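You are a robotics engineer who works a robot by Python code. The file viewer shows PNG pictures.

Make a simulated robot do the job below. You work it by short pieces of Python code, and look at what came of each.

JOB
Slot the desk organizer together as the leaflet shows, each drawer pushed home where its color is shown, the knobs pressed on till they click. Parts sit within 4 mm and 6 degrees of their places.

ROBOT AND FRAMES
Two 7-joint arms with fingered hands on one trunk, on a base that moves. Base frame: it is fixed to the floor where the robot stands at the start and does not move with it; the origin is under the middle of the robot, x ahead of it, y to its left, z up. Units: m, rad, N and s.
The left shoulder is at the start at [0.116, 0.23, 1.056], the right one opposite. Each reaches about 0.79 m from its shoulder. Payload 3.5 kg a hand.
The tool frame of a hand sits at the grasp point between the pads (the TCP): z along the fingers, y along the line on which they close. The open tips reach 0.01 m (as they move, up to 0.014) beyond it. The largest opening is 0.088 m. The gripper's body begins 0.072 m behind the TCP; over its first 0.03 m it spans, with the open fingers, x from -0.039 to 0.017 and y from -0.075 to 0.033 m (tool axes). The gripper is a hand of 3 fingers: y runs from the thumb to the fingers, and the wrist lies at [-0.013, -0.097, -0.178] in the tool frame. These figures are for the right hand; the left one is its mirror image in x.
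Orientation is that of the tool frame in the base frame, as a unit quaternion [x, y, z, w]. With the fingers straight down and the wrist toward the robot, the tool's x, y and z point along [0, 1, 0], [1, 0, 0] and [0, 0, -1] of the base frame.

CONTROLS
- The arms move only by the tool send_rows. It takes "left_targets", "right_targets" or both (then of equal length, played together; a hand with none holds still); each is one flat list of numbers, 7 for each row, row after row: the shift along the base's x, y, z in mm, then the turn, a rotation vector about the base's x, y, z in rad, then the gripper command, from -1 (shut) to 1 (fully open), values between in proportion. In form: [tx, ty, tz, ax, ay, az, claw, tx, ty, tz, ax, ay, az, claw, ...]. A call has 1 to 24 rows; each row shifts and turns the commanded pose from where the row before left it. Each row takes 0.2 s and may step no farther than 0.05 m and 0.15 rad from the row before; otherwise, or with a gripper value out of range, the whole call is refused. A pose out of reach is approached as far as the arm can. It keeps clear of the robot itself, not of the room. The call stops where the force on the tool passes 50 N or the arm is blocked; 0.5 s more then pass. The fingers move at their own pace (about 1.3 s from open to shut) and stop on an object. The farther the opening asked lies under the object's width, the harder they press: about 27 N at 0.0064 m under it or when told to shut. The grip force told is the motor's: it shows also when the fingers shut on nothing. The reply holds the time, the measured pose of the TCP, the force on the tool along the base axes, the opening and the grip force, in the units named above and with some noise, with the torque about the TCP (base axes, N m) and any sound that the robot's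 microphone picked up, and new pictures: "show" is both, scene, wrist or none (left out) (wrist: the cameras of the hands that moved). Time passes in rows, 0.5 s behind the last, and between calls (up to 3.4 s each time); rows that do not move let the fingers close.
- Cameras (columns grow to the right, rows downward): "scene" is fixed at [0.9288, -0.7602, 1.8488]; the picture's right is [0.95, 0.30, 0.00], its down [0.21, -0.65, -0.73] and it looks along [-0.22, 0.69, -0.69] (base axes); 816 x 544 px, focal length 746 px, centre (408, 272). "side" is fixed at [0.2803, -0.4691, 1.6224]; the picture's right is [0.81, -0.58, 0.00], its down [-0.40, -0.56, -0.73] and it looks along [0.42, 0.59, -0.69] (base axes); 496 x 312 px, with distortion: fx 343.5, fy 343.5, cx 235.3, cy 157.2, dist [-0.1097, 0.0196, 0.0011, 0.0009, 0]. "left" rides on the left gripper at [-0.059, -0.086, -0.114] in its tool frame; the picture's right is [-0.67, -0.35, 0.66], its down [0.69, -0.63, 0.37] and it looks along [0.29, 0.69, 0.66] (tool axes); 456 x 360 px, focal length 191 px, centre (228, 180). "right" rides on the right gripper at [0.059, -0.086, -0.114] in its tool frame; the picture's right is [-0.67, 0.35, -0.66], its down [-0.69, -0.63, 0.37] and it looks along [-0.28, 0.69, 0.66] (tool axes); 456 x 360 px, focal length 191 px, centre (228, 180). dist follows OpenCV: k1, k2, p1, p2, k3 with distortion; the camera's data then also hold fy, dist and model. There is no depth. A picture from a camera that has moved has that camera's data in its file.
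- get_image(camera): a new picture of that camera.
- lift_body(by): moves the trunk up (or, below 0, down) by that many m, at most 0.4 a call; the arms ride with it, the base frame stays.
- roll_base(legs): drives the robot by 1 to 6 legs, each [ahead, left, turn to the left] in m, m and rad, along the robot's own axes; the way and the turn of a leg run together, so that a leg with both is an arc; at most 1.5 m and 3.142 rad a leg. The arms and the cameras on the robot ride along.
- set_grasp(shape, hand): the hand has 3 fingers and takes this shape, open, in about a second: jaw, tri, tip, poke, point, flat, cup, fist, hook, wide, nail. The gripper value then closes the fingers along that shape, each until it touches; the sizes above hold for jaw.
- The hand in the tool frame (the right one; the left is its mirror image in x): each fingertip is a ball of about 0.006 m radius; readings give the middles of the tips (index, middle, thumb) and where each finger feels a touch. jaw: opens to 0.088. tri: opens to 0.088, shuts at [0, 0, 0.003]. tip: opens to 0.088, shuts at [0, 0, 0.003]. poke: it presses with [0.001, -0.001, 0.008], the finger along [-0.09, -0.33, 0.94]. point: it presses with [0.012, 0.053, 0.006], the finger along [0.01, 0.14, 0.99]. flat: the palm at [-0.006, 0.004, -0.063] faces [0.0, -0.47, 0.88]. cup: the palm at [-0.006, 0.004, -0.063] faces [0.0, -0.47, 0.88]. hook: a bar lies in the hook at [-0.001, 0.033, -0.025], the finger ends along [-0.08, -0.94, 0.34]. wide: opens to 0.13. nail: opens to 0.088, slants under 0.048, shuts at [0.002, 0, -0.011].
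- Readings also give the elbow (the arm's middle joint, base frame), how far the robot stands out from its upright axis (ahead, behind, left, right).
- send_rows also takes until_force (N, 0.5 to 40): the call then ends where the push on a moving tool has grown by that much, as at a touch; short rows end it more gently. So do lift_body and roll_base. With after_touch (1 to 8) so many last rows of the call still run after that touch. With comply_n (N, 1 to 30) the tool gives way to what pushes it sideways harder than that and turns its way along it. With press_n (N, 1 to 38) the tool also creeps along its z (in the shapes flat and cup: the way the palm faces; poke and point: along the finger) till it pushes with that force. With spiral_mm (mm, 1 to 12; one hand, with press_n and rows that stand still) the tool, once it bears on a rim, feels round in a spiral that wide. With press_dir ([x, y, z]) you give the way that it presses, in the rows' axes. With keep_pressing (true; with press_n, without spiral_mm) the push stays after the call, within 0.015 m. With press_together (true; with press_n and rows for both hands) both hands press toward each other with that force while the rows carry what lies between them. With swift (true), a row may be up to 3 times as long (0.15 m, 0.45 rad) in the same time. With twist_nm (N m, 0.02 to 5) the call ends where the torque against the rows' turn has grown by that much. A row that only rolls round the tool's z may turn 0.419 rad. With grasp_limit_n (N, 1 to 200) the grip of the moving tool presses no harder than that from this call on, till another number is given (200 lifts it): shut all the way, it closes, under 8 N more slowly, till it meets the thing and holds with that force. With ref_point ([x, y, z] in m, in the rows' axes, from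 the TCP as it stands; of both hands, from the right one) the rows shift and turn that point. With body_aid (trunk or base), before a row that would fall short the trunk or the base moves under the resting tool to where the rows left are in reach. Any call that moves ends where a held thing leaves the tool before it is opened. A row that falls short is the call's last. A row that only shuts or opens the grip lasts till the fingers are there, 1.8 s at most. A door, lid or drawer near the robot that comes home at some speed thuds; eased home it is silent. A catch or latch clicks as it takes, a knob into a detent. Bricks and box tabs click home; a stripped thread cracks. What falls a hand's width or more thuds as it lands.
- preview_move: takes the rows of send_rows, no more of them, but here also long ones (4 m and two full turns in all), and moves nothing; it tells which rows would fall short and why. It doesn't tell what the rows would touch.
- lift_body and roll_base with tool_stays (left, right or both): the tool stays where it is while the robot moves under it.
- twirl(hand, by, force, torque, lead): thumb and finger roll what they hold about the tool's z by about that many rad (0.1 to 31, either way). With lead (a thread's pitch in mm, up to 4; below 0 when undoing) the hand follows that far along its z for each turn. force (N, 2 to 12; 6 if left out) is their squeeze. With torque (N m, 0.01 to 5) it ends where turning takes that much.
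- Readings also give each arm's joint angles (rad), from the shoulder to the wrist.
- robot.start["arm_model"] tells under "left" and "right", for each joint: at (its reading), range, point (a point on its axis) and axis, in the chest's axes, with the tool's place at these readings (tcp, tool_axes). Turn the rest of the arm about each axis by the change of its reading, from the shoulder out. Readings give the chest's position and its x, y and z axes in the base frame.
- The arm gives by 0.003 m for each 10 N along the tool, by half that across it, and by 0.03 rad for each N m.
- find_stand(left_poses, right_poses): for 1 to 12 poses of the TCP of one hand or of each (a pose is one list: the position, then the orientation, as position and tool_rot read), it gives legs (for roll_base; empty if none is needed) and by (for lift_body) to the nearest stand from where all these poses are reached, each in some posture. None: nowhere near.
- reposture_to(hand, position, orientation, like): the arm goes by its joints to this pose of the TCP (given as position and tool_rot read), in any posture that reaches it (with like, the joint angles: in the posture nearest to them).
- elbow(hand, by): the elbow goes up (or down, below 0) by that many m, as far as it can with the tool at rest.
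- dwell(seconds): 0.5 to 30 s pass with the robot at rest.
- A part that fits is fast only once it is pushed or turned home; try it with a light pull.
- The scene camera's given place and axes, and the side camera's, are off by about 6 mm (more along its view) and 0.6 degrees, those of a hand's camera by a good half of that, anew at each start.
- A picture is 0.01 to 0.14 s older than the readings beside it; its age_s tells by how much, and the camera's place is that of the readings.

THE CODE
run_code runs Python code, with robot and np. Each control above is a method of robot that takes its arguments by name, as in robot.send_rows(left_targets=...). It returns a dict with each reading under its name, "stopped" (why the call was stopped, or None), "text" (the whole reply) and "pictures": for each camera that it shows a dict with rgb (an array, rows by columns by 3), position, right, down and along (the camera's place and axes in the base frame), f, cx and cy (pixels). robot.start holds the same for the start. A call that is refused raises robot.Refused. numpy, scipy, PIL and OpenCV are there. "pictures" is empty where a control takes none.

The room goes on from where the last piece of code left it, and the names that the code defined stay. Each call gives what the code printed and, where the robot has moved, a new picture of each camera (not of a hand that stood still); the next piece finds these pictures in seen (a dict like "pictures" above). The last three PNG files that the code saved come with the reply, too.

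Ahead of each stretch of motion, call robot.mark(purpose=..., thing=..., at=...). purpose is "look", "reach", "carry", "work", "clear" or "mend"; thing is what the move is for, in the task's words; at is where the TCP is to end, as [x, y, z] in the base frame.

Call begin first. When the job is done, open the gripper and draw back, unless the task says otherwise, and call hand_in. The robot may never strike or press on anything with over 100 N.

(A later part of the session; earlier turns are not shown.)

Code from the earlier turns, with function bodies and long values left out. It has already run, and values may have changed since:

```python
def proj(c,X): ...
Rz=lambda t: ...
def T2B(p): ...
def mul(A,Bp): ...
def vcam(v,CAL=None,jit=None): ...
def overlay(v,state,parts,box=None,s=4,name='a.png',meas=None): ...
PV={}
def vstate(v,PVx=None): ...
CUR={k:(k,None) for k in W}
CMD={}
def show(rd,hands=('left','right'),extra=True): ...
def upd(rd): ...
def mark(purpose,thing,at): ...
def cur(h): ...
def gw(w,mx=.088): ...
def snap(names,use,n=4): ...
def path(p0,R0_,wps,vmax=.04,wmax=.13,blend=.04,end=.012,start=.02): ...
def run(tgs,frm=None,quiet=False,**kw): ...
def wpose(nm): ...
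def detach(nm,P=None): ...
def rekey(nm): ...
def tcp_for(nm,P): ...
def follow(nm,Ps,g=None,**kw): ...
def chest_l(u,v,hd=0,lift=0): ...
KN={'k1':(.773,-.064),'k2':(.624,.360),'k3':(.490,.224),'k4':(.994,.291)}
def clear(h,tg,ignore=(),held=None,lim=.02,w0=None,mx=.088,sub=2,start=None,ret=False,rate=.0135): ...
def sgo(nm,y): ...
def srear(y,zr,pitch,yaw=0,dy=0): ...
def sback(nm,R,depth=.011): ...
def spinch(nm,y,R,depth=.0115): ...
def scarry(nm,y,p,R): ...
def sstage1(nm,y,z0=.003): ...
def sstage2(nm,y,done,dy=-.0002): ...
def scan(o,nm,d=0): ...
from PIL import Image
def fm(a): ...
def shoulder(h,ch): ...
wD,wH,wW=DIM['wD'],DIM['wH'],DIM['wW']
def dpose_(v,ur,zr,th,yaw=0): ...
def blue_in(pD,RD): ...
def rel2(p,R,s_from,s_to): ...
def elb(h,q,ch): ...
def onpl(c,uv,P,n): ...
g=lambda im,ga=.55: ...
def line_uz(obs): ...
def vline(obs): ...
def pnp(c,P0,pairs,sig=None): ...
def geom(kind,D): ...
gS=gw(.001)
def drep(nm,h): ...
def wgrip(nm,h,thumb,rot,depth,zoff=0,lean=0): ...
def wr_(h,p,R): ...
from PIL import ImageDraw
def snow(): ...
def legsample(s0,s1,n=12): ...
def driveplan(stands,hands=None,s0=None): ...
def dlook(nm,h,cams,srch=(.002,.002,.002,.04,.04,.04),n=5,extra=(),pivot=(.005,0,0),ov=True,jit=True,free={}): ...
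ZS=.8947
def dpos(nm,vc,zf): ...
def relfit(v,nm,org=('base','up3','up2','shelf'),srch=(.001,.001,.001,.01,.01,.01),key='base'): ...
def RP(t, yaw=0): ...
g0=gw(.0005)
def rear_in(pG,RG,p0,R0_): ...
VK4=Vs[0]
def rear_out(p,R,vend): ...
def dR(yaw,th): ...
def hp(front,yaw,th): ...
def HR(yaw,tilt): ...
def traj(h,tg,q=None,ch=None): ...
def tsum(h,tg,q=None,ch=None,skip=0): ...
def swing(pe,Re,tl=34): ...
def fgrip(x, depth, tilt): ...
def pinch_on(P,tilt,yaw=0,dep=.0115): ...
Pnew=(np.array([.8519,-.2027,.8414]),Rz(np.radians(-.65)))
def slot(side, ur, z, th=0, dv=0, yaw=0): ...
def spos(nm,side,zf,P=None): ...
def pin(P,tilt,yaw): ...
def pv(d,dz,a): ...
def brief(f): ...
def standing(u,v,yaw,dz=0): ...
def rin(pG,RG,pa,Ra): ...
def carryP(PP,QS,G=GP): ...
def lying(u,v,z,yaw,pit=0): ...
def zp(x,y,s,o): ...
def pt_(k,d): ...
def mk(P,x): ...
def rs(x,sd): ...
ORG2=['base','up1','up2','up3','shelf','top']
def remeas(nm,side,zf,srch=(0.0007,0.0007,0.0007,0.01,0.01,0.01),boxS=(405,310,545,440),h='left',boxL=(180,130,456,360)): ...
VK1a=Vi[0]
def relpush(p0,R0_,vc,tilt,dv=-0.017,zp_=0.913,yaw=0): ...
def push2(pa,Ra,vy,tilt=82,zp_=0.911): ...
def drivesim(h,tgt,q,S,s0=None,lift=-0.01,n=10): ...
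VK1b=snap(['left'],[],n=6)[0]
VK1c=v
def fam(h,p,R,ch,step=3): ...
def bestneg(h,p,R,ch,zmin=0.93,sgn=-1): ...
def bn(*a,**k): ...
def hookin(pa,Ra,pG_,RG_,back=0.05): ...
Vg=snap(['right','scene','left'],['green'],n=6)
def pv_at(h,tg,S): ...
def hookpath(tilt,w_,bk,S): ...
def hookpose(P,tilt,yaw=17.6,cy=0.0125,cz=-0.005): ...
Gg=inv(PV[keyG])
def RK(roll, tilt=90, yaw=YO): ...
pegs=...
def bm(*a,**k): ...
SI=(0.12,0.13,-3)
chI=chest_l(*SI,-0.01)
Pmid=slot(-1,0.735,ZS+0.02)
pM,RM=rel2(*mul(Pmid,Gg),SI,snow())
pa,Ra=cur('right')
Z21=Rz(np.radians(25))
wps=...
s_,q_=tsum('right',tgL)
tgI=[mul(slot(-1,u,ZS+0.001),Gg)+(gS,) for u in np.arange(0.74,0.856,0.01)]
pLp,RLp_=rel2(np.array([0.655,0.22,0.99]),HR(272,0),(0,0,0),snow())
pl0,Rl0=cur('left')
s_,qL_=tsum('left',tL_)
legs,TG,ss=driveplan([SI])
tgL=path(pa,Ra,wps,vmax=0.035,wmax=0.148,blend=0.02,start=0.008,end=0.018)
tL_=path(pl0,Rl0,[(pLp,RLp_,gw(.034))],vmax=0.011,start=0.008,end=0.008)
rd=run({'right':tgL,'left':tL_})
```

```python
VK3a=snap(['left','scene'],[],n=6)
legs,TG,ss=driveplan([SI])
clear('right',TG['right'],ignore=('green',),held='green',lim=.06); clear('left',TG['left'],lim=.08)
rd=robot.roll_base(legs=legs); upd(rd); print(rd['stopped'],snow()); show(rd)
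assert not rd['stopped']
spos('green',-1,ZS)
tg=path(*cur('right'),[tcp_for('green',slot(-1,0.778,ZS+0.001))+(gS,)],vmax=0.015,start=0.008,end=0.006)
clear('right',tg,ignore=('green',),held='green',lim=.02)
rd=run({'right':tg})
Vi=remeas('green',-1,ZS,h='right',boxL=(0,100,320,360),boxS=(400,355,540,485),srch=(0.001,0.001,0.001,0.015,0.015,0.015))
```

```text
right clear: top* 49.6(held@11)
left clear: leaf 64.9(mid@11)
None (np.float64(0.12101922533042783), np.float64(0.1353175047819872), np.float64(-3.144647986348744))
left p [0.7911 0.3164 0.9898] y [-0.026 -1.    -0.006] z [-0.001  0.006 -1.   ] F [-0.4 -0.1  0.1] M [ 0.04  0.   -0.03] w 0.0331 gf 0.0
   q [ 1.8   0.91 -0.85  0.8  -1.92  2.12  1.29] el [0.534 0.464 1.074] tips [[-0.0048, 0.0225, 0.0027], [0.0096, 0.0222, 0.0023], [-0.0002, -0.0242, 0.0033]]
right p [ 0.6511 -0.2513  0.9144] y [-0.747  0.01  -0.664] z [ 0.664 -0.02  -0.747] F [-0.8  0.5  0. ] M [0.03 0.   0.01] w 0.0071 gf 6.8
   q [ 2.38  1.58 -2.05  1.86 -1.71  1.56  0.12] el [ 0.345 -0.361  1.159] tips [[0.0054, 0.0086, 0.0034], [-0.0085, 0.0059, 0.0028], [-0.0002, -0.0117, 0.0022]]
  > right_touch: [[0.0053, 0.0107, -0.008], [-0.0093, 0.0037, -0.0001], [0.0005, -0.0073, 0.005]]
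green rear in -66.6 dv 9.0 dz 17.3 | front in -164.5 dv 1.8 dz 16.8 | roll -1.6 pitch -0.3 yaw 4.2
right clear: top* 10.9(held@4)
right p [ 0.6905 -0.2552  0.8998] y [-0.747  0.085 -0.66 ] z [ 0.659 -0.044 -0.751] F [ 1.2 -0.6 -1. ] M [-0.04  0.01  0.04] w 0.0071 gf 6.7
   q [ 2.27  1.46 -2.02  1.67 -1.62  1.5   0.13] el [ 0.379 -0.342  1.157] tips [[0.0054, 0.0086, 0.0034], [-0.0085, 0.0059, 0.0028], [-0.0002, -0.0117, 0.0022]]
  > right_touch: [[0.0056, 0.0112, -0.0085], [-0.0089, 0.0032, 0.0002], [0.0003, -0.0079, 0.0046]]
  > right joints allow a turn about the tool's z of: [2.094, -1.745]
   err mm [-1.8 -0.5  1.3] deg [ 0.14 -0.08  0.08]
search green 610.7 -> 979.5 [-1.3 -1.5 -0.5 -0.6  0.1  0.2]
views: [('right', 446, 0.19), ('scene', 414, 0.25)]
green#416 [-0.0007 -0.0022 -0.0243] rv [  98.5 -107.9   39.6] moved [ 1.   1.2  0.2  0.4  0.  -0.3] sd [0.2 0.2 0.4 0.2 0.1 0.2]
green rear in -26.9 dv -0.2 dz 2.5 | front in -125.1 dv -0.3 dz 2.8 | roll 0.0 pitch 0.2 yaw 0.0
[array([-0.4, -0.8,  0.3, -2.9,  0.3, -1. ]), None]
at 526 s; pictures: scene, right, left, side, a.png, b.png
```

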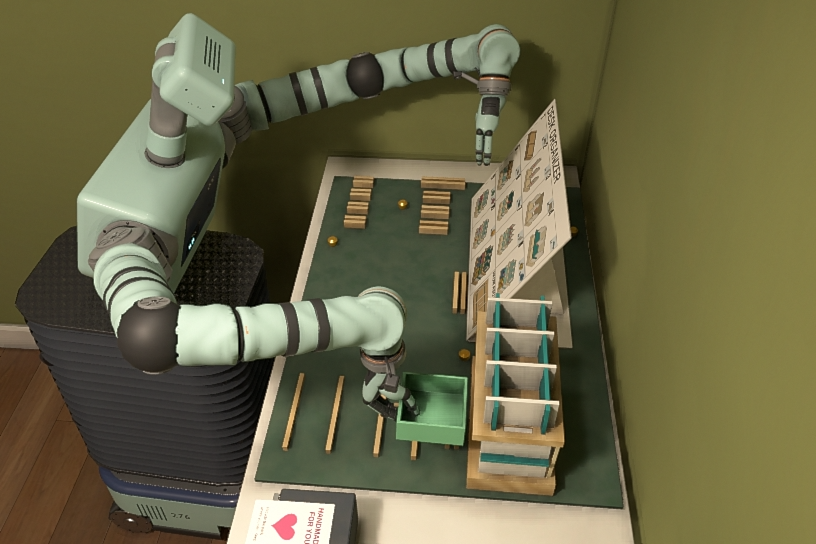

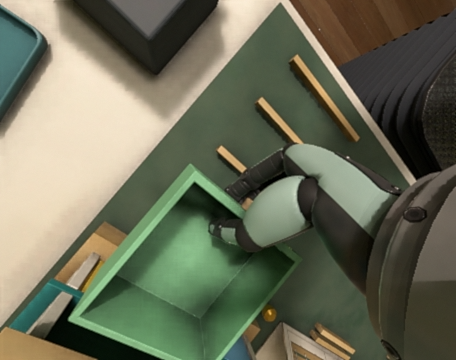

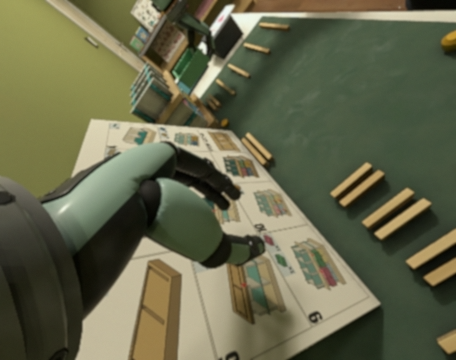

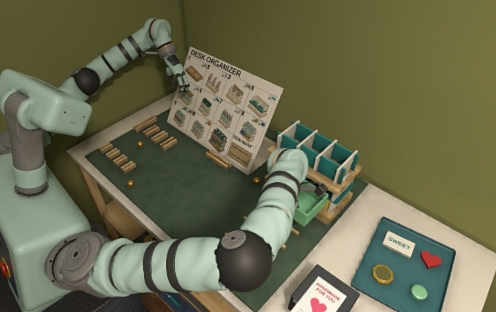

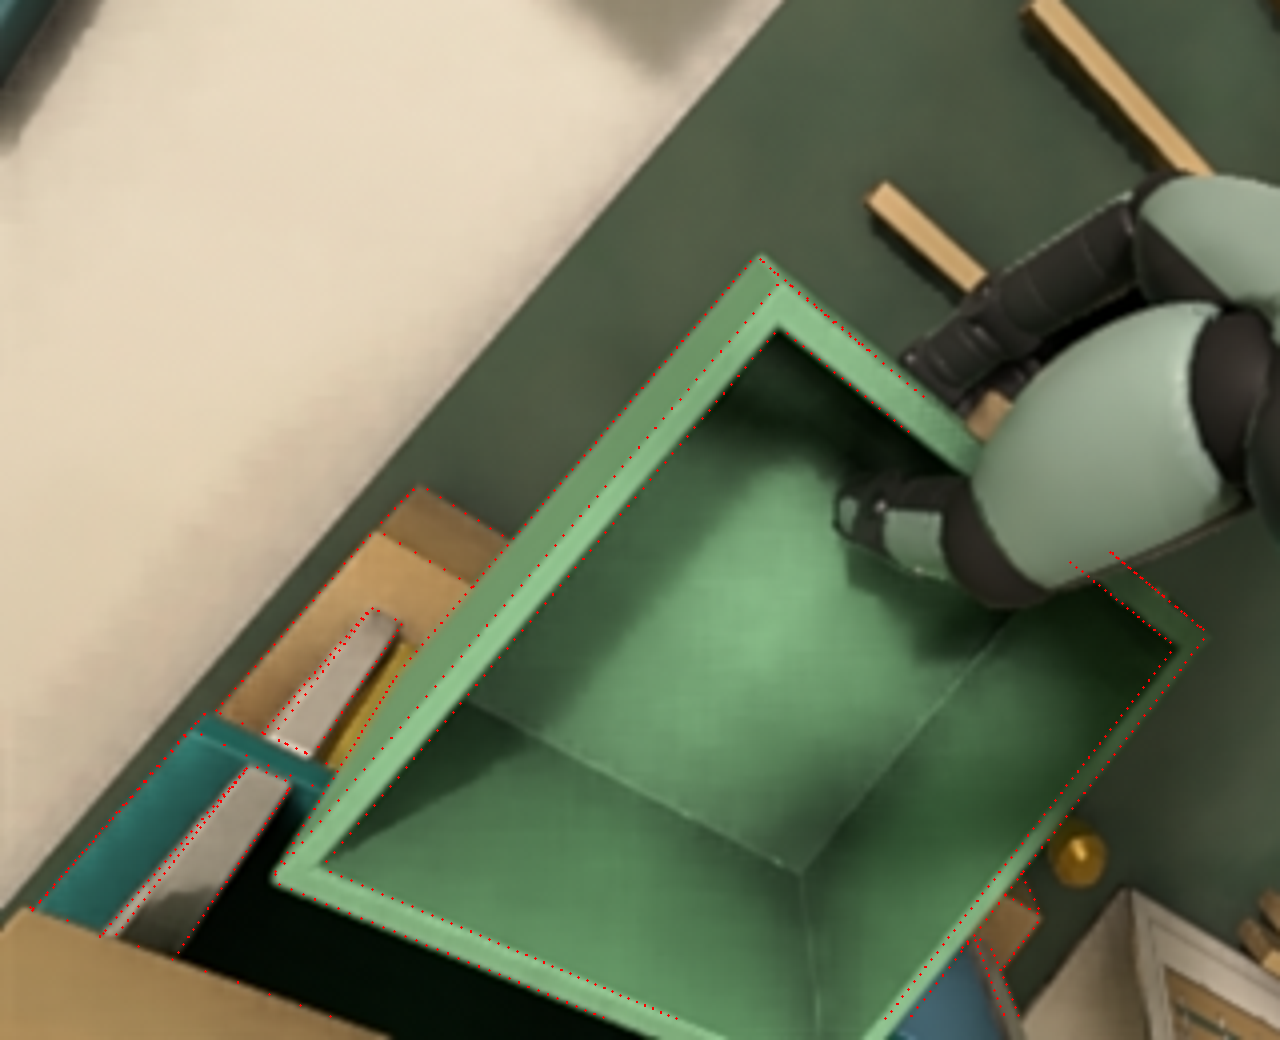

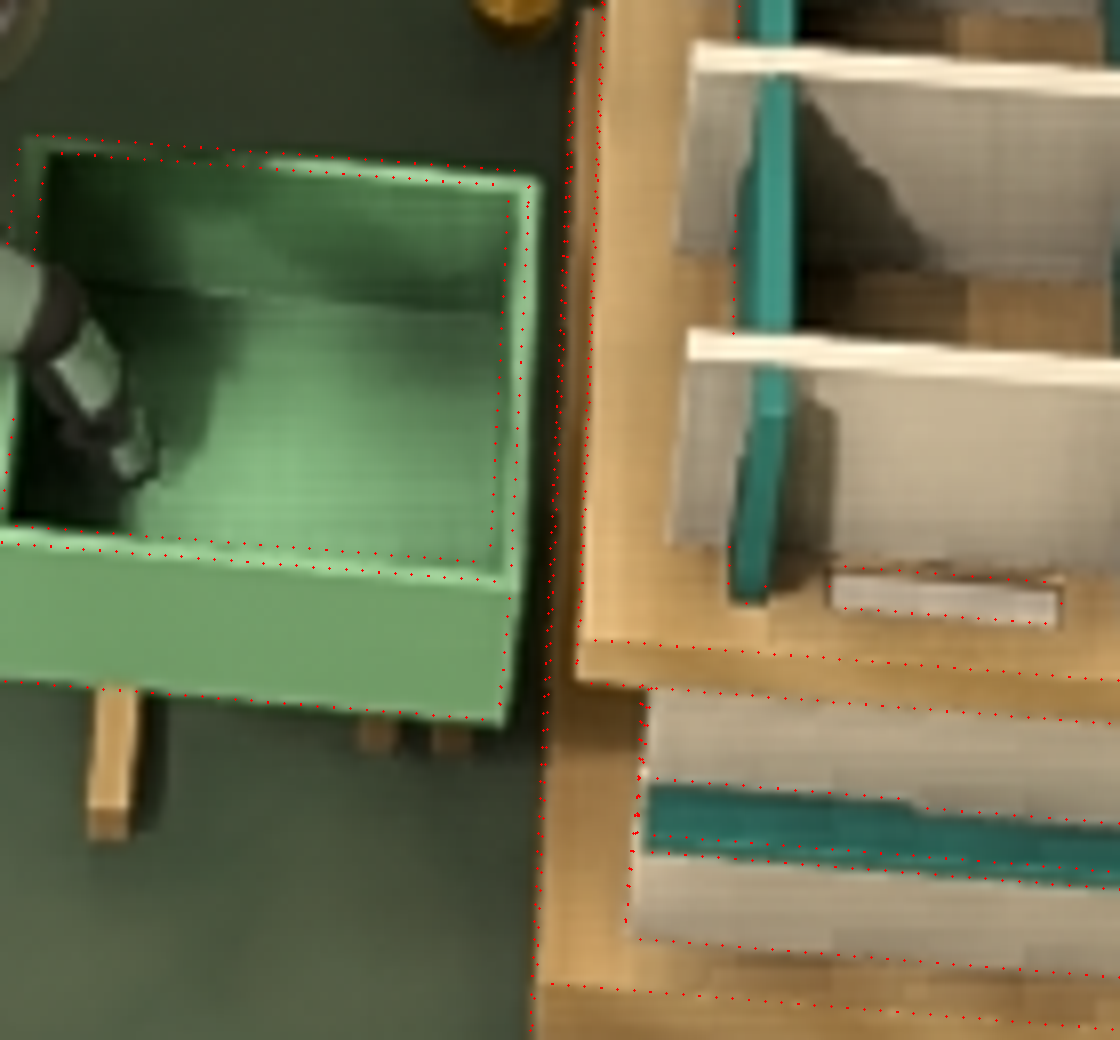

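```python
mark('work','green drawer',tcp_for('green',slot(-1,0.85,ZS+0.001))[0])
Ps=[slot(-1,u,ZS+dz) for u,dz in [(0.782,0.0004),(0.787,0.0003),(0.792,0.0005),(0.797,0.0009)]]
rd=follow('green',Ps,until_force=2)
spos('green',-1,ZS)
P_=wpose('green'); e_=slot(-1,0.797,ZS+0.0013); rb_=lambda P: P[0]+P[1]@np.array([wD,0,-wH/2])
err=rb_(P_)-rb_(e_); print(err*1000)
if not rd['stopped'] and abs(err[1])<0.0018 and abs(err[2])<0.0018:
    Ps=[slot(-1,u,ZS+0.0009-0.6*err[2],dv=-0.6*err[1]) for u in (0.801,0.805,0.809)]
    rd=follow('green',Ps,until_force=2)
Vi=remeas('green',-1,ZS,h='right',boxL=(0,100,320,360),boxS=(410,355,550,485))
```

```text
right p [ 0.7112 -0.2552  0.8973] y [-0.75   0.085 -0.656] z [ 0.655 -0.045 -0.754] F [-0.8 -0.1 -1. ] M [-0.06 -0.01  0.02] w 0.0071 gf 7.7
   q [ 2.23  1.39 -2.    1.57 -1.6   1.49  0.09] el [ 0.398 -0.333  1.154] tips [[0.0054, 0.0086, 0.0034], [-0.0085, 0.0059, 0.0028], [-0.0002, -0.0117, 0.0022]]
  > right_touch: [[0.0046, 0.0107, -0.0081], [-0.0081, 0.0033, 0.0001], [-0.0005, -0.0073, 0.0048]]
  > right joints allow a turn about the tool's z of: [2.094, -1.92]
   err mm [-0.3 -0.  -0.7] deg [-0.01  0.46  0.01]
green rear in -6.3 dv -0.0 dz -0.5 | front in -104.5 dv -0.1 dz 0.3 | roll -0.0 pitch 0.5 yaw 0.0
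[-0.3325 -0.0394 -1.7522]
right p [ 0.7239 -0.2546  0.8987] y [-0.74   0.087 -0.667] z [ 0.666 -0.044 -0.745] F [-0.6 -0.3 -1.3] M [-0.06  0.05 -0.01] w 0.0071 gf 7.1
   q [ 2.22  1.36 -1.99  1.52 -1.58  1.49  0.07] el [ 0.401 -0.326  1.151] tips [[0.0054, 0.0086, 0.0034], [-0.0085, 0.0059, 0.0028], [-0.0002, -0.0117, 0.0022]]
  > right_touch: [[0.005, 0.011, -0.008], [-0.0089, 0.0033, 0.0001], [0.0003, -0.0078, 0.0044]]
  > right joints allow a turn about the tool's z of: [2.269, -1.92]
   err mm [ 0.5  0.7 -0.3] deg [ 0.15 -0.37 -0.07]
search green 602.0 -> 685.0 [-0.7  0.2 -0.6 -1.4 -0.5  0.4]
views: [('right', 432, 0.3), ('scene', 391, 0.21)]
green#417 [-0.0009 -0.0021 -0.0246] rv [  97.8 -107.    41.1] moved [ 0.6 -0.2  0.5  0.1  0.2 -0.2] sd [0.2 0.2 0.4 0.3 0.2 0.2]
green rear in 5.6 dv 1.2 dz 0.0 | front in -92.5 dv 1.1 dz 1.7 | roll 0.6 pitch 1.0 yaw 0.0
[array([-0.5, -0.1,  0.1, -1.2,  1.7,  0.7]), None]
at 528 s; pictures: scene, right, side, a.png, b.png
```

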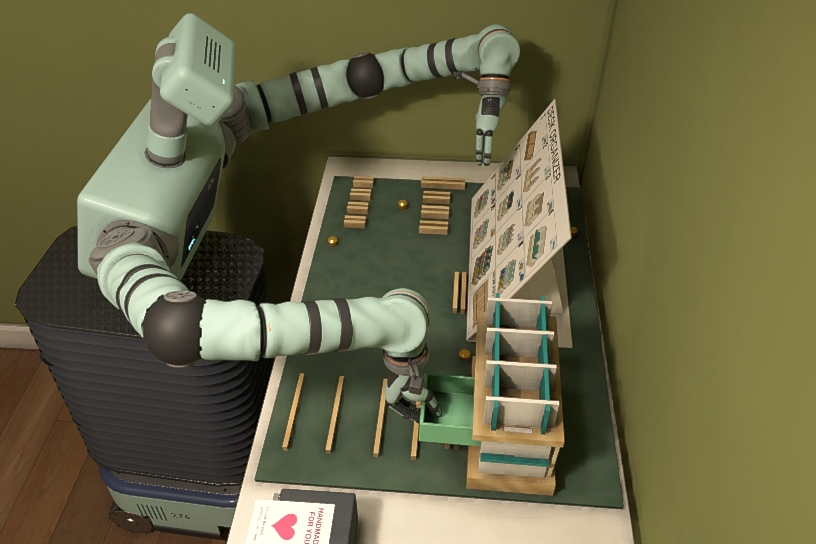

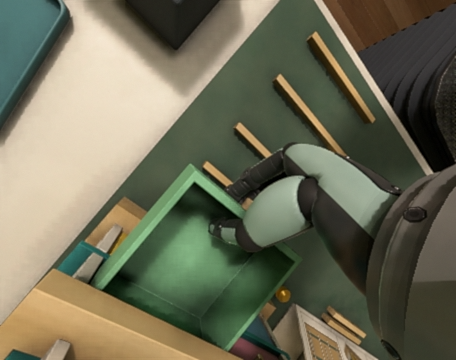

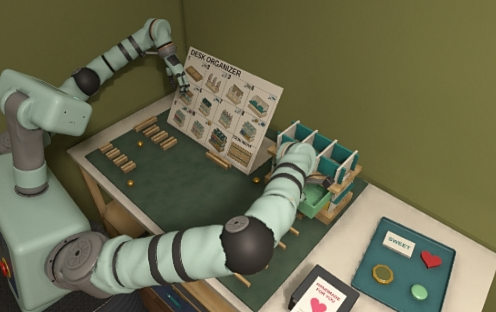

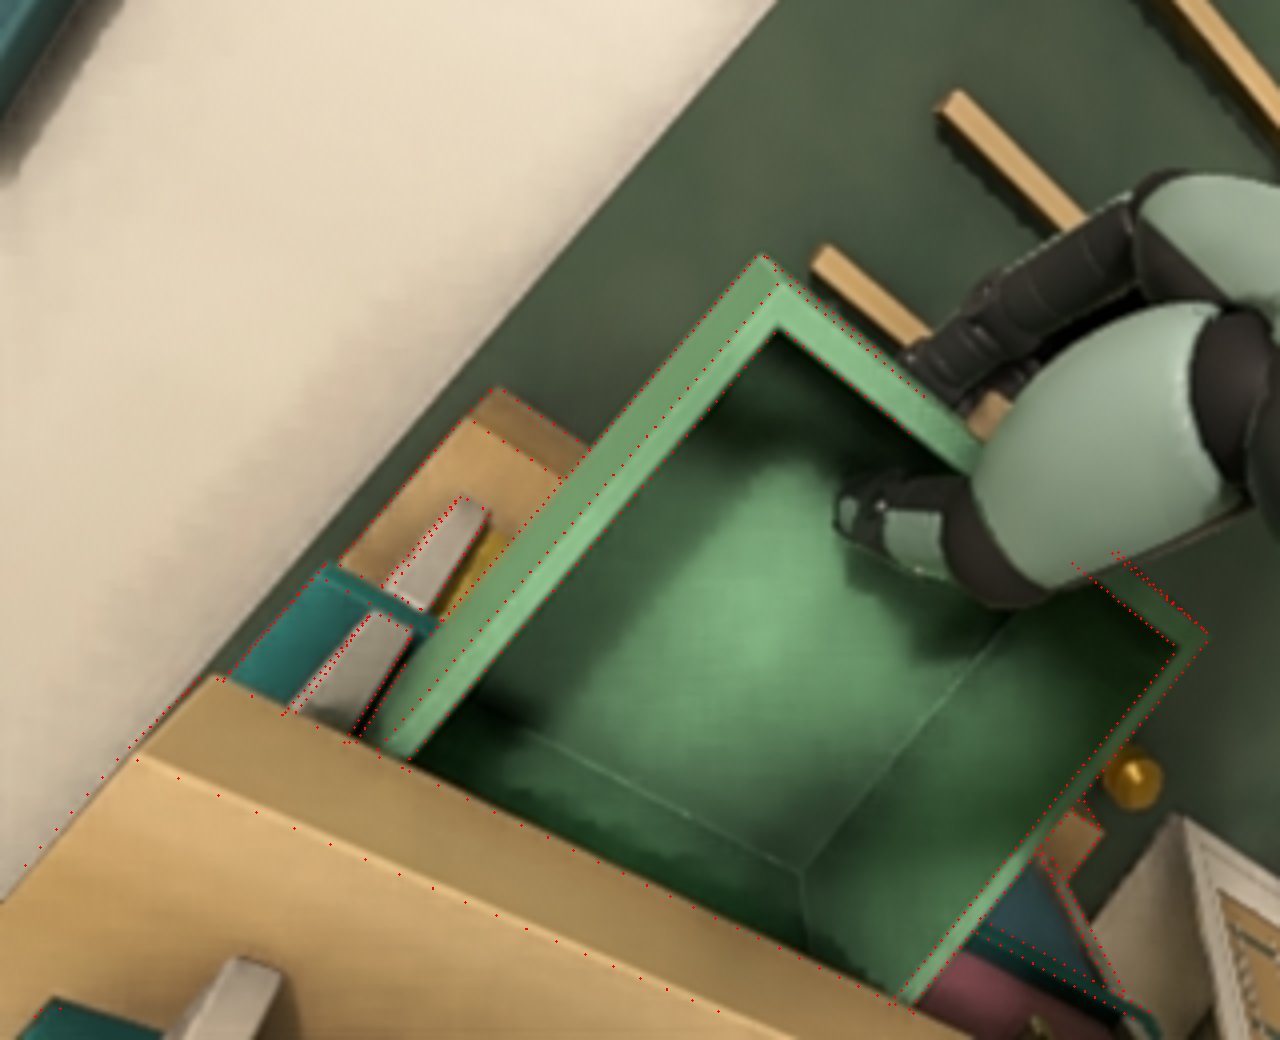

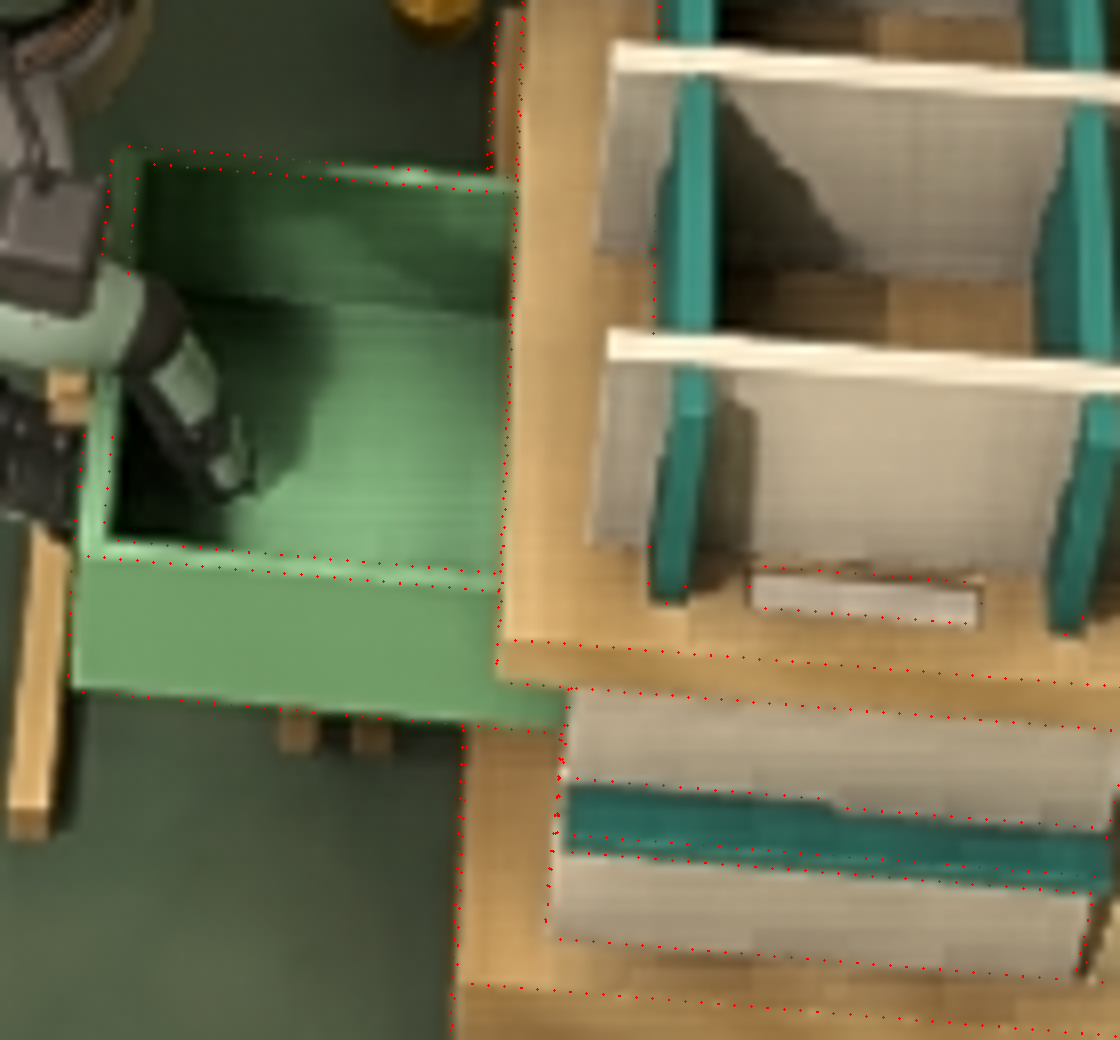

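```python
pc,Rc=CMD['right']; du=Pnew[1][:,0]
tg=[(pc+du*d+np.array([0,-0.0006,-0.0003])*min(1,d/0.01),Rc,gS) for d in np.arange(0.0045,0.0421,0.0046)]
clear('right',tg,ignore=('green',),lim=.03)
rd=run({'right':tg},until_force=2)
Vi=remeas('green',-1,ZS,h='right',boxL=(0,100,320,360),boxS=(425,355,565,485))
detach('green')
p0,R0_=cur('right'); z_=R0_[:,2]; y_=R0_[:,1]
g50_=gw(.05); vy=-0.254-0.017
def hookout(p0,R0_,vy,tilt=79,zp_=0.911):
    z_=R0_[:,2]
    tg=[(p0,R0_,gw(.022)),(p0-z_*0.003,R0_,gw(.036)),(p0-z_*0.010,R0_,gw(.046))]
    tg+=path(tg[-1][0],R0_,[(p0-z_*0.044+[0,0,0.003],RP(44),gw(.046)),(np.array([0.712,vy+0.008,0.930]),RP(58),gw(.046)),(np.array([0.712,vy,0.916]),RP(tilt-4),g0),(np.array([0.728,vy,zp_]),RP(tilt),g0)],vmax=0.018,blend=0.01,start=0.012,end=0.007)
    tp=[(np.array([u,vy,zp_]),RP(tilt),g0) for u in np.arange(0.733,0.8035,0.005)]
    return tg,tp
tg,tp=hookout(p0,R0_,vy)
for i,t in enumerate(tg): print(i,np.round(t[0],3),round((t[2]+1)*44),end='; ')
clear('right',tg[2:],start=tg[1][:2],w0=0.03,lim=.02)
clear('right',tp[:-2]+[(np.array([0.795,vy,0.911]),tp[0][1],g0)],ignore=('green',),start=tg[-1][:2],w0=0.0,lim=.02)
print(tsum('right',tg+tp)[0])
```

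```text
right clear: top 16.5(thumb@8), shelf 23.4(thumb@8), yellow 29.3(thumb@8)
right p [ 0.7643 -0.2563  0.8997] y [-0.743  0.079 -0.664] z [ 0.663 -0.046 -0.747] F [-0.1  0.  -0.1] M [-0.02  0.04  0.  ] w 0.0071 gf 7.6
   q [ 2.16  1.23 -1.97  1.28 -1.54  1.52 -0.05] el [ 0.435 -0.303  1.147] tips [[0.0054, 0.0086, 0.0034], [-0.0085, 0.0059, 0.0028], [-0.0002, -0.0117, 0.0022]]
  > right_touch: [[0.0058, 0.0113, -0.0087], [-0.0088, 0.003, -0.0005], [-0.0001, -0.0078, 0.0045]]
  > right joints allow a turn about the tool's z of: [6.283, -2.094]
   err mm [-0.5  0.1  1. ] deg [-0.27 -0.13  0.2 ]
search green 292.1 -> 382.3 [ 0.4  0.7  1.5 -0.4 -0.3  0.3]
views: [('right', 330, 0.26), ('scene', 340, 0.2)]
green#418 [ 0.0002 -0.0013 -0.0235] rv [  98.  -107.    41.5] moved [ 0.7 -0.  -0.4  0.3 -0.  -0.1] sd [0.2 0.2 0.4 0.5 0.2 0.2]
green rear in 46.0 dv -0.5 dz -0.8 | front in -52.1 dv -1.1 dz 1.4 | roll 0.5 pitch 1.3 yaw 0.3
[array([ 0.1, -0.5, -0.3, -2.1,  0.5, -0.4]), None]
0 [ 0.764 -0.256  0.9  ] 22; 1 [ 0.762 -0.256  0.902] 36; 2 [ 0.758 -0.256  0.907] 46; 3 [ 0.751 -0.255  0.915] 46; 4 [ 0.741 -0.255  0.928] 46; 5 [ 0.731 -0.256  0.934] 46; 6 [ 0.72  -0.26   0.932] 46; 7 [ 0.713 -0.264  0.928] 0; 8 [ 0.712 -0.267  0.923] 0; 9 [ 0.713 -0.27   0.918] 0; 10 [ 0.722 -0.271  0.913] 0; 11 [ 0.728 -0.271  0.911] 0; right clear: green 2.3(thumb@0), top 4.1(thumb@0)
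right clear: top 2.3(thumb@13), shelf 3.9(idx@13), yellow 13.1(idx@13)
margin 0.52 (q4@10) min|q6| 0.71 maxstep 0.16 err 0.2 elz 1.13 end [2.1, 1.5, -2.0, 1.7, -2.0, 0.7, 0.6]
at 531 s; pictures: scene, right, side, a.png, b.png
```

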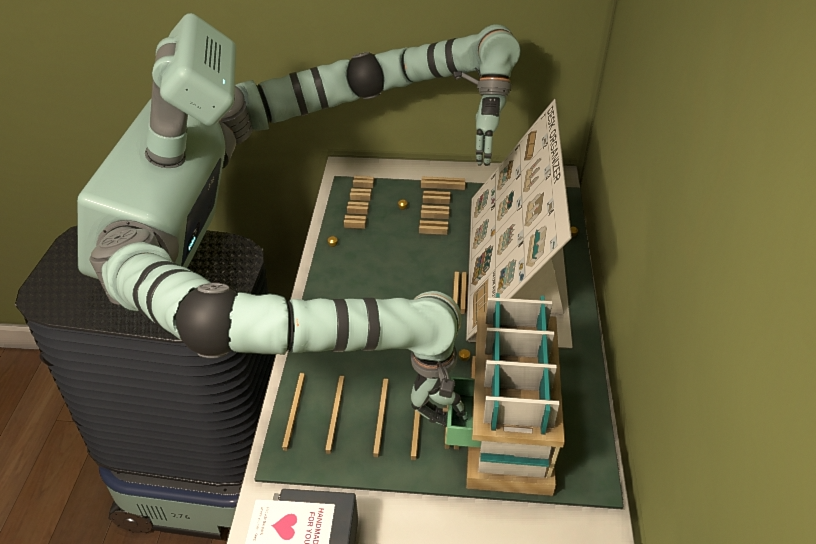

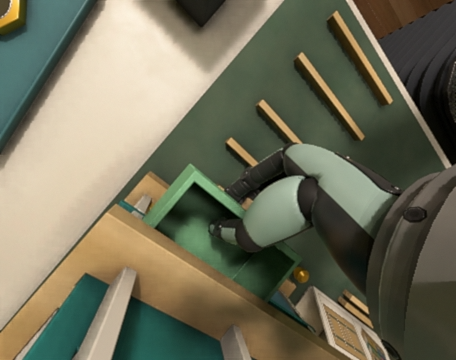

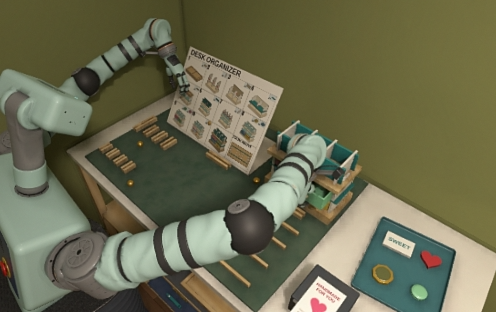

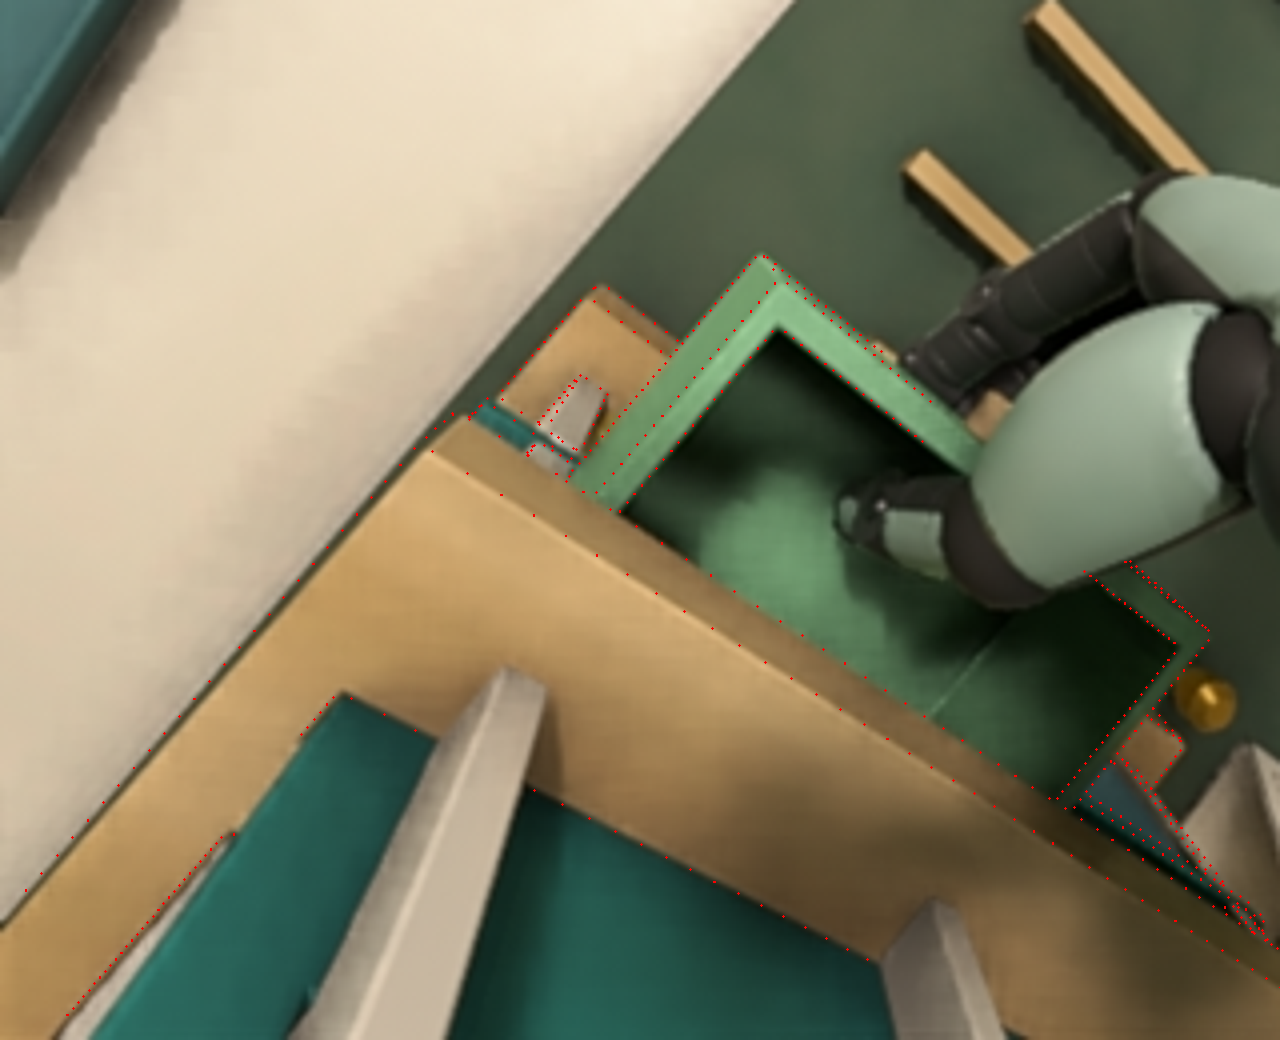

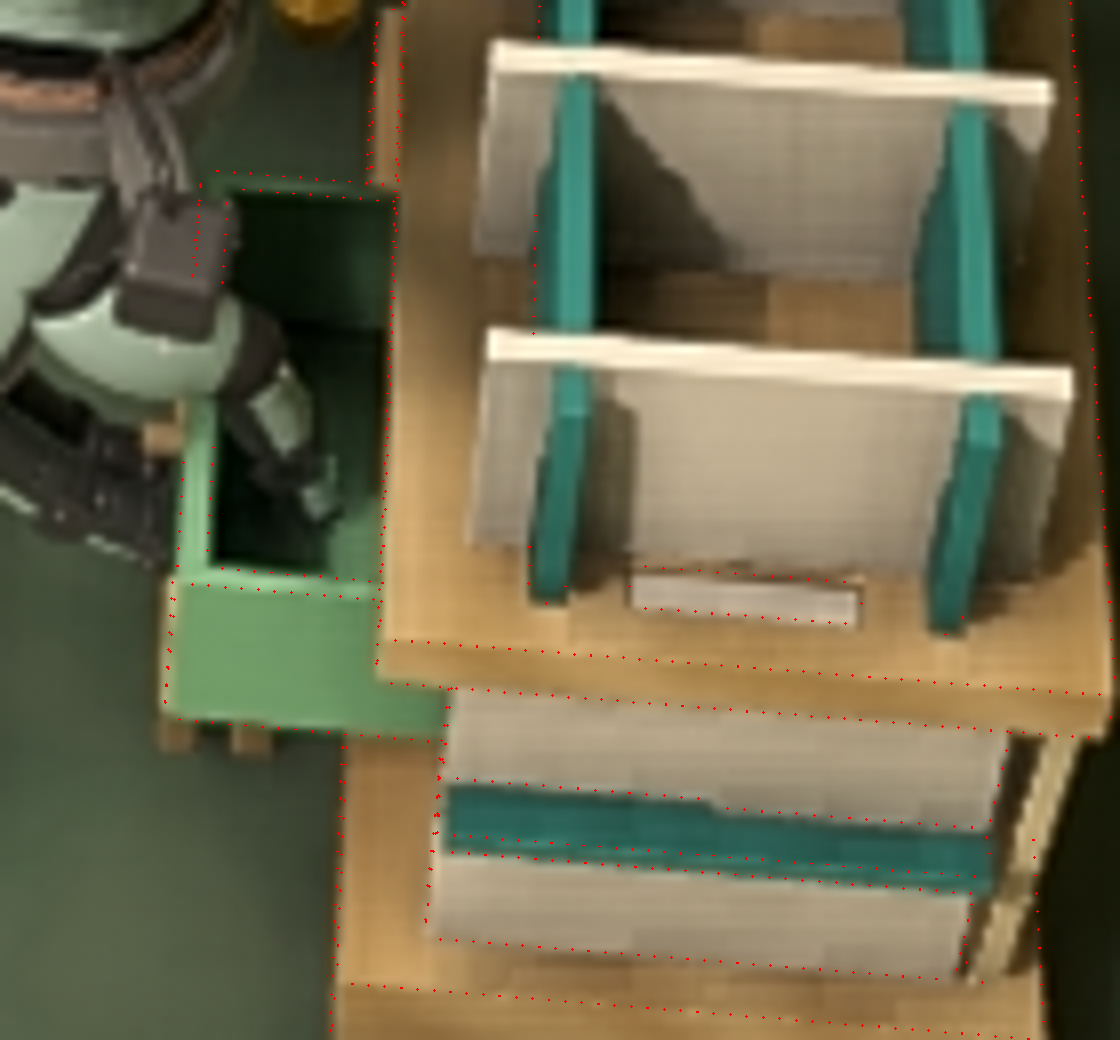

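```python
mark('work','green drawer',[0.795,vy,0.911])
rd=run({'right':tg})
assert not rd['stopped']
Vs=snap(['right','scene'],['green']+ORG2,n=3)
overlay(Vs[1],vstate(Vs[1]),['green'],box=(425,355,565,485),s=6,name='b.png')
rd=run({'right':tp},until_force=3)
detach('green',(np.array([0.8055,-0.254,ZS+wH/2]),Pnew[1]))
for k_ in ORG2+['blue','yellow','pink']: rekey(k_)
v=snap(['right'],ORG2+['pink','blue','yellow','green'],n=6)[0]
out=relfit(v,'green',org=('base','up1','up2','shelf','top'))
print({k_:np.round(P_[0],4) for k_,P_ in out[0].items()})
overlay(v,vstate(v),ORG2+['pink','blue','yellow','green'],box=(40,80,360,360),s=4,name='a.png')
for k_,P_ in out[1].items(): rekey(k_); PV[CUR[k_][0]]=P_
VGh=v
```

```text
right p [ 0.7288 -0.269   0.9118] y [-0.19   0.004 -0.982] z [ 0.982 -0.004 -0.19 ] F [ 0.2 -0.5  1.4] M [-0.02 -0.02  0.01] w 0.0045 gf 0.1
   q [ 2.15  1.69 -2.    2.   -2.17  0.8   0.74] el [ 0.321 -0.383  1.129] tips [[0.005, 0.0087, 0.0044], [-0.0108, 0.0063, 0.0036], [0.0009, -0.011, 0.0034]]
  > right joints allow a turn about the tool's z of: [0.698, -0.873]
   err mm [0.8 2.  0.8] deg [ 0.18 -0.07 -0.29]
STOPPED: stopped in row 15 (right hand): the force on the tool changed by as much as was asked; the commanded pose now lies on the row's line, as far along as the tool got
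right p [ 0.7952 -0.2719  0.9106] y [-0.189 -0.004 -0.982] z [ 0.982  0.002 -0.189] F [-1.4 -0.   0.1] M [-0.01 -0.05  0.  ] w 0.0 gf 6.7
   q [ 2.11  1.49 -1.99  1.71 -1.98  0.71  0.62] el [ 0.378 -0.35   1.133] tips [[0.0046, 0.0017, 0.0031], [-0.0104, 0.0004, 0.0029], [-0.0016, -0.0053, 0.0022]]
  > right joints allow a turn about the tool's z of: [6.283, -1.047]
  > stopped in row 15 (right hand): the force on the tool changed by as much as was asked; the commanded pose now lies on the row's line, as far along as the tool got
   err mm [-7.8 -0.9 -0.4] deg [-0.18 -0.08  0.15]
{'base': array([ 0.806 , -0.2546,  0.9181]), 'up1': array([ 0.8059, -0.2544,  0.918 ]), 'up2': array([ 0.8058, -0.2546,  0.9179]), 'shelf': array([ 0.8052, -0.2545,  0.9177]), 'top': array([ 0.8064, -0.2553,  0.9182])}
at 538 s; pictures: scene, right, side, b.png, a.png
```

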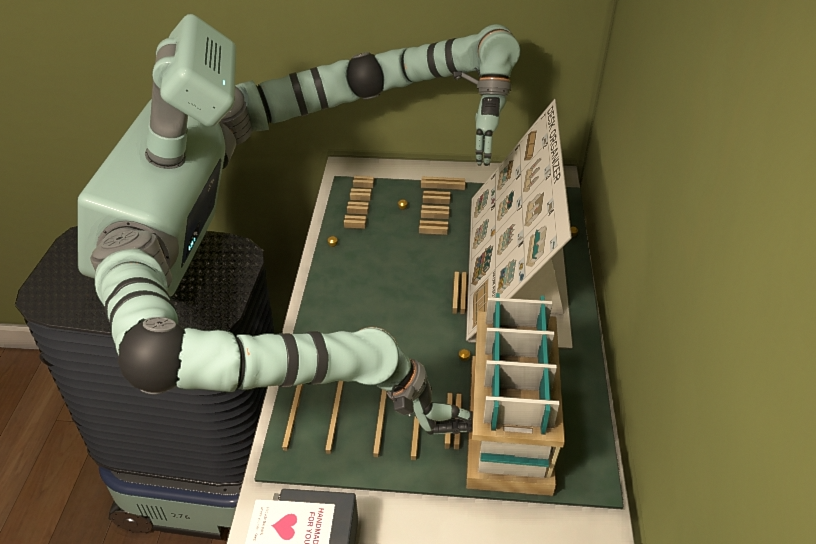

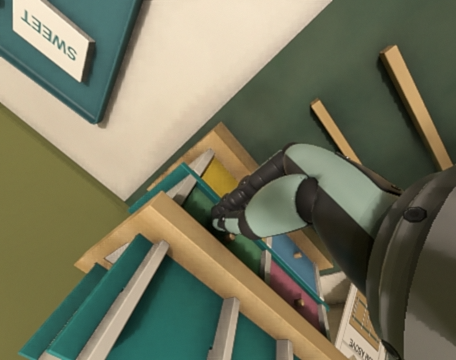

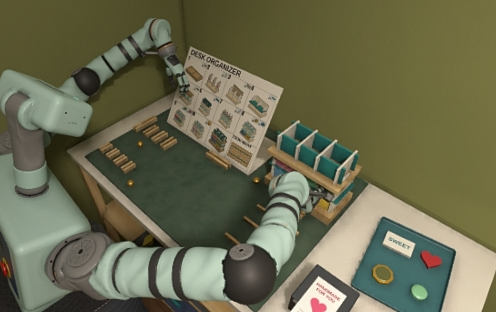

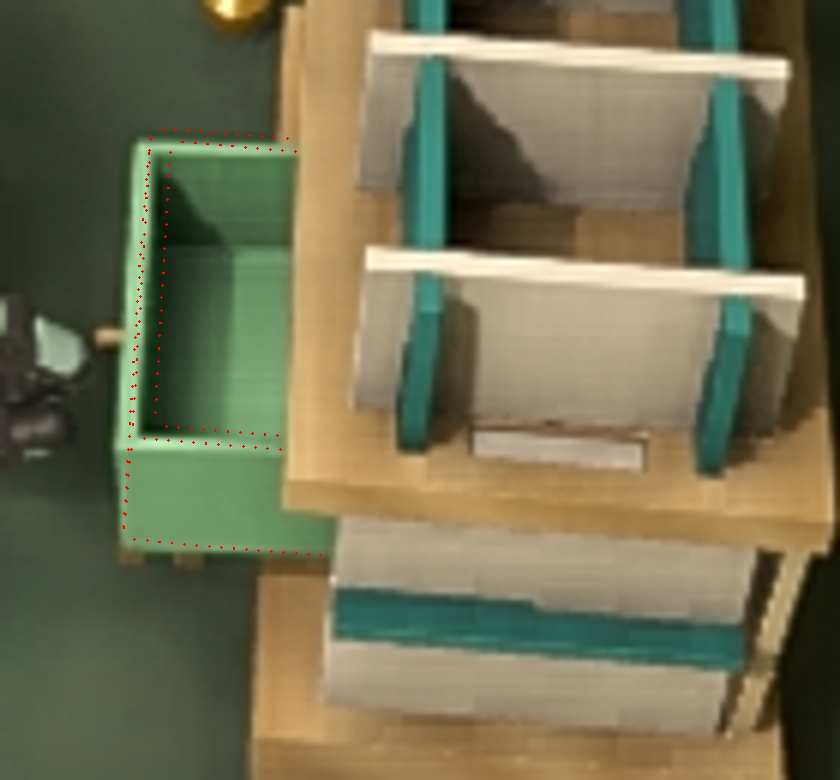

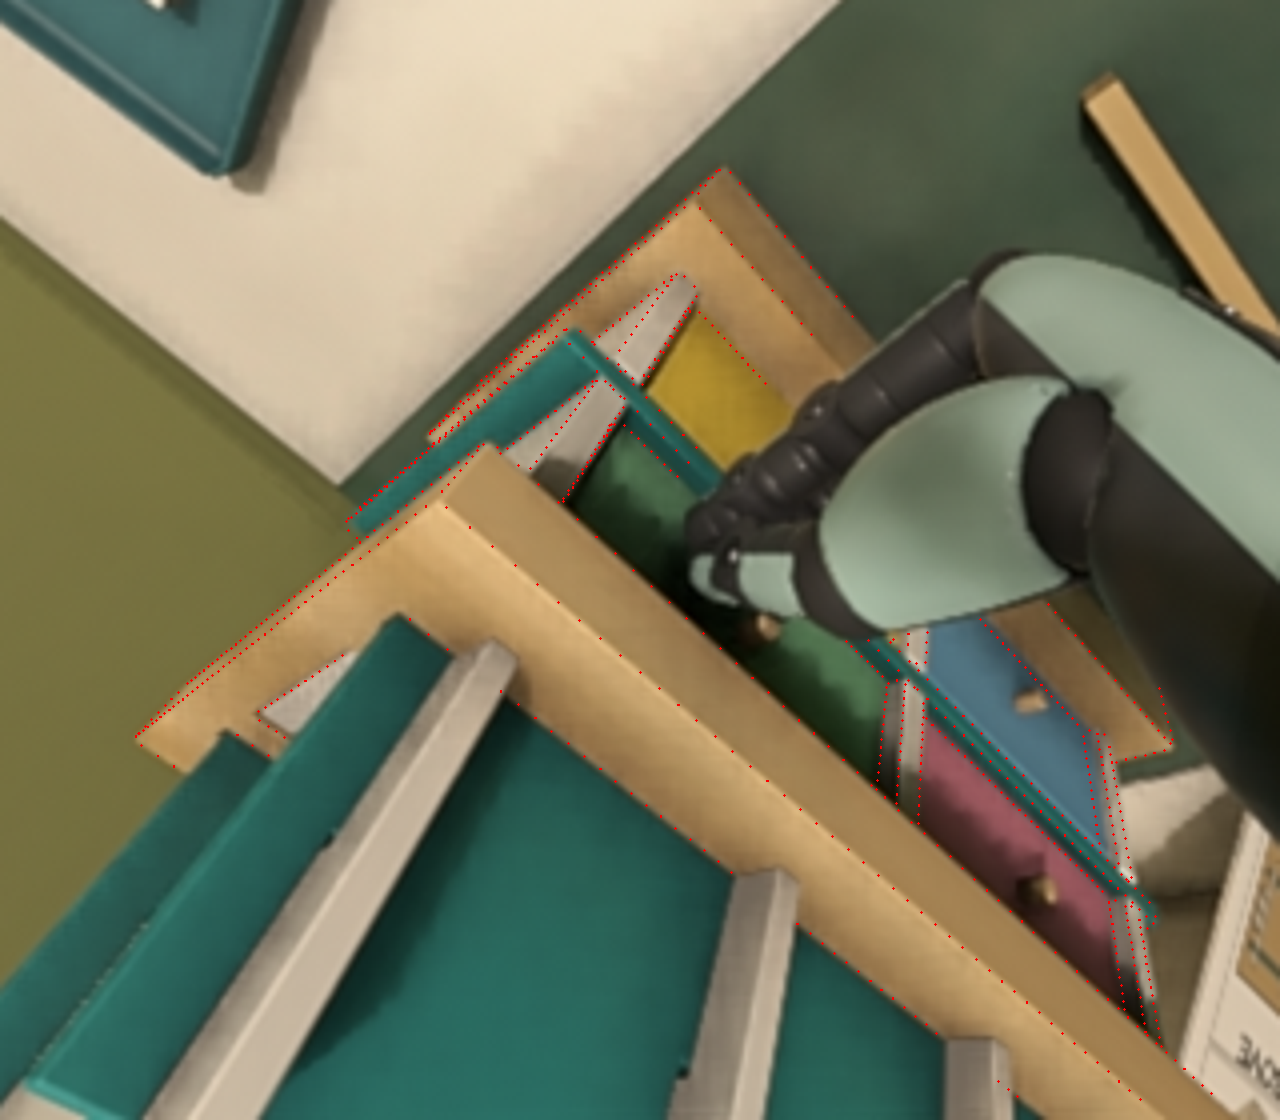

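```python
detach('green',(np.array([0.8058,-0.2546,ZS+wH/2]),Pnew[1]))
def prj(c,X):
    X=np.atleast_2d(X); return np.array([np.ravel(proj(c,T2B(x)))[:2] for x in X])
def kcrop(v,P,r=0.024,s=None):
    c=vcam(v); uv=prj(c,P)[0]; d=np.linalg.norm(prj(c,P+[0,r,0])[0]-uv)+np.linalg.norm(prj(c,P+[r,0,0])[0]-uv); d=max(8,int(d/2)+1)
    x0,y0=int(uv[0])-d,int(uv[1])-d
    im=np.clip(g(v['cam']['rgb'],0.7),0,255).astype('uint8'); im=np.pad(im,((60,60),(60,60),(0,0)))[y0+60:y0+2*d+60,x0+60:x0+2*d+60]
    return c,(x0,y0,2*d),Image.fromarray(im).resize((400,400),Image.BICUBIC)
def kring(K,R,z): 
    a=np.linspace(0,2*np.pi,36,endpoint=False); return np.c_[K[0]+R*np.cos(a),K[1]+R*np.sin(a),np.full(36,z)]
def kshow(items,R,H,name='a.png',cols=4,dots=True):
    tiles=[]
    for v,K in items:
        c,(x0,y0,n),im=kcrop(v,np.array([K[0],K[1],0.817]))
        d=ImageDraw.Draw(im); s=400/n
        if dots:
            for z,col in ((0.8107,'cyan'),(0.8107+H,'red')):
                for u_,w_ in prj(c,kring(K,R,z)): d.ellipse([(u_+.5-x0)*s-1,(w_+.5-y0)*s-1,(u_+.5-x0)*s+1,(w_+.5-y0)*s+1],fill=col)
        tiles.append(np.array(im))
    while len(tiles)%cols: tiles.append(np.zeros_like(tiles[0]))
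    Image.fromarray(np.vstack([np.hstack(tiles[i:i+cols]) for i in range(0,len(tiles),cols)])).save(name)
Vnow=snap(['scene'],[],n=8)[0]
items=[(VK1a,KN['k1']),(VK1b,KN['k1']),(VK1c,KN['k1']),(Vg[0],KN['k1']),(Vg[0],KN['k2']),(VK3a[0],KN['k2']),(VK3a[0],KN['k3']),(Vg[2],KN['k3']),(Vnow,KN['k1']),(Vnow,KN['k2']),(Vnow,KN['k3']),(VK4,KN['k4'])]
kshow(items,0.0095,0.012)
```

```text
at 541 s; pictures: a.png
```

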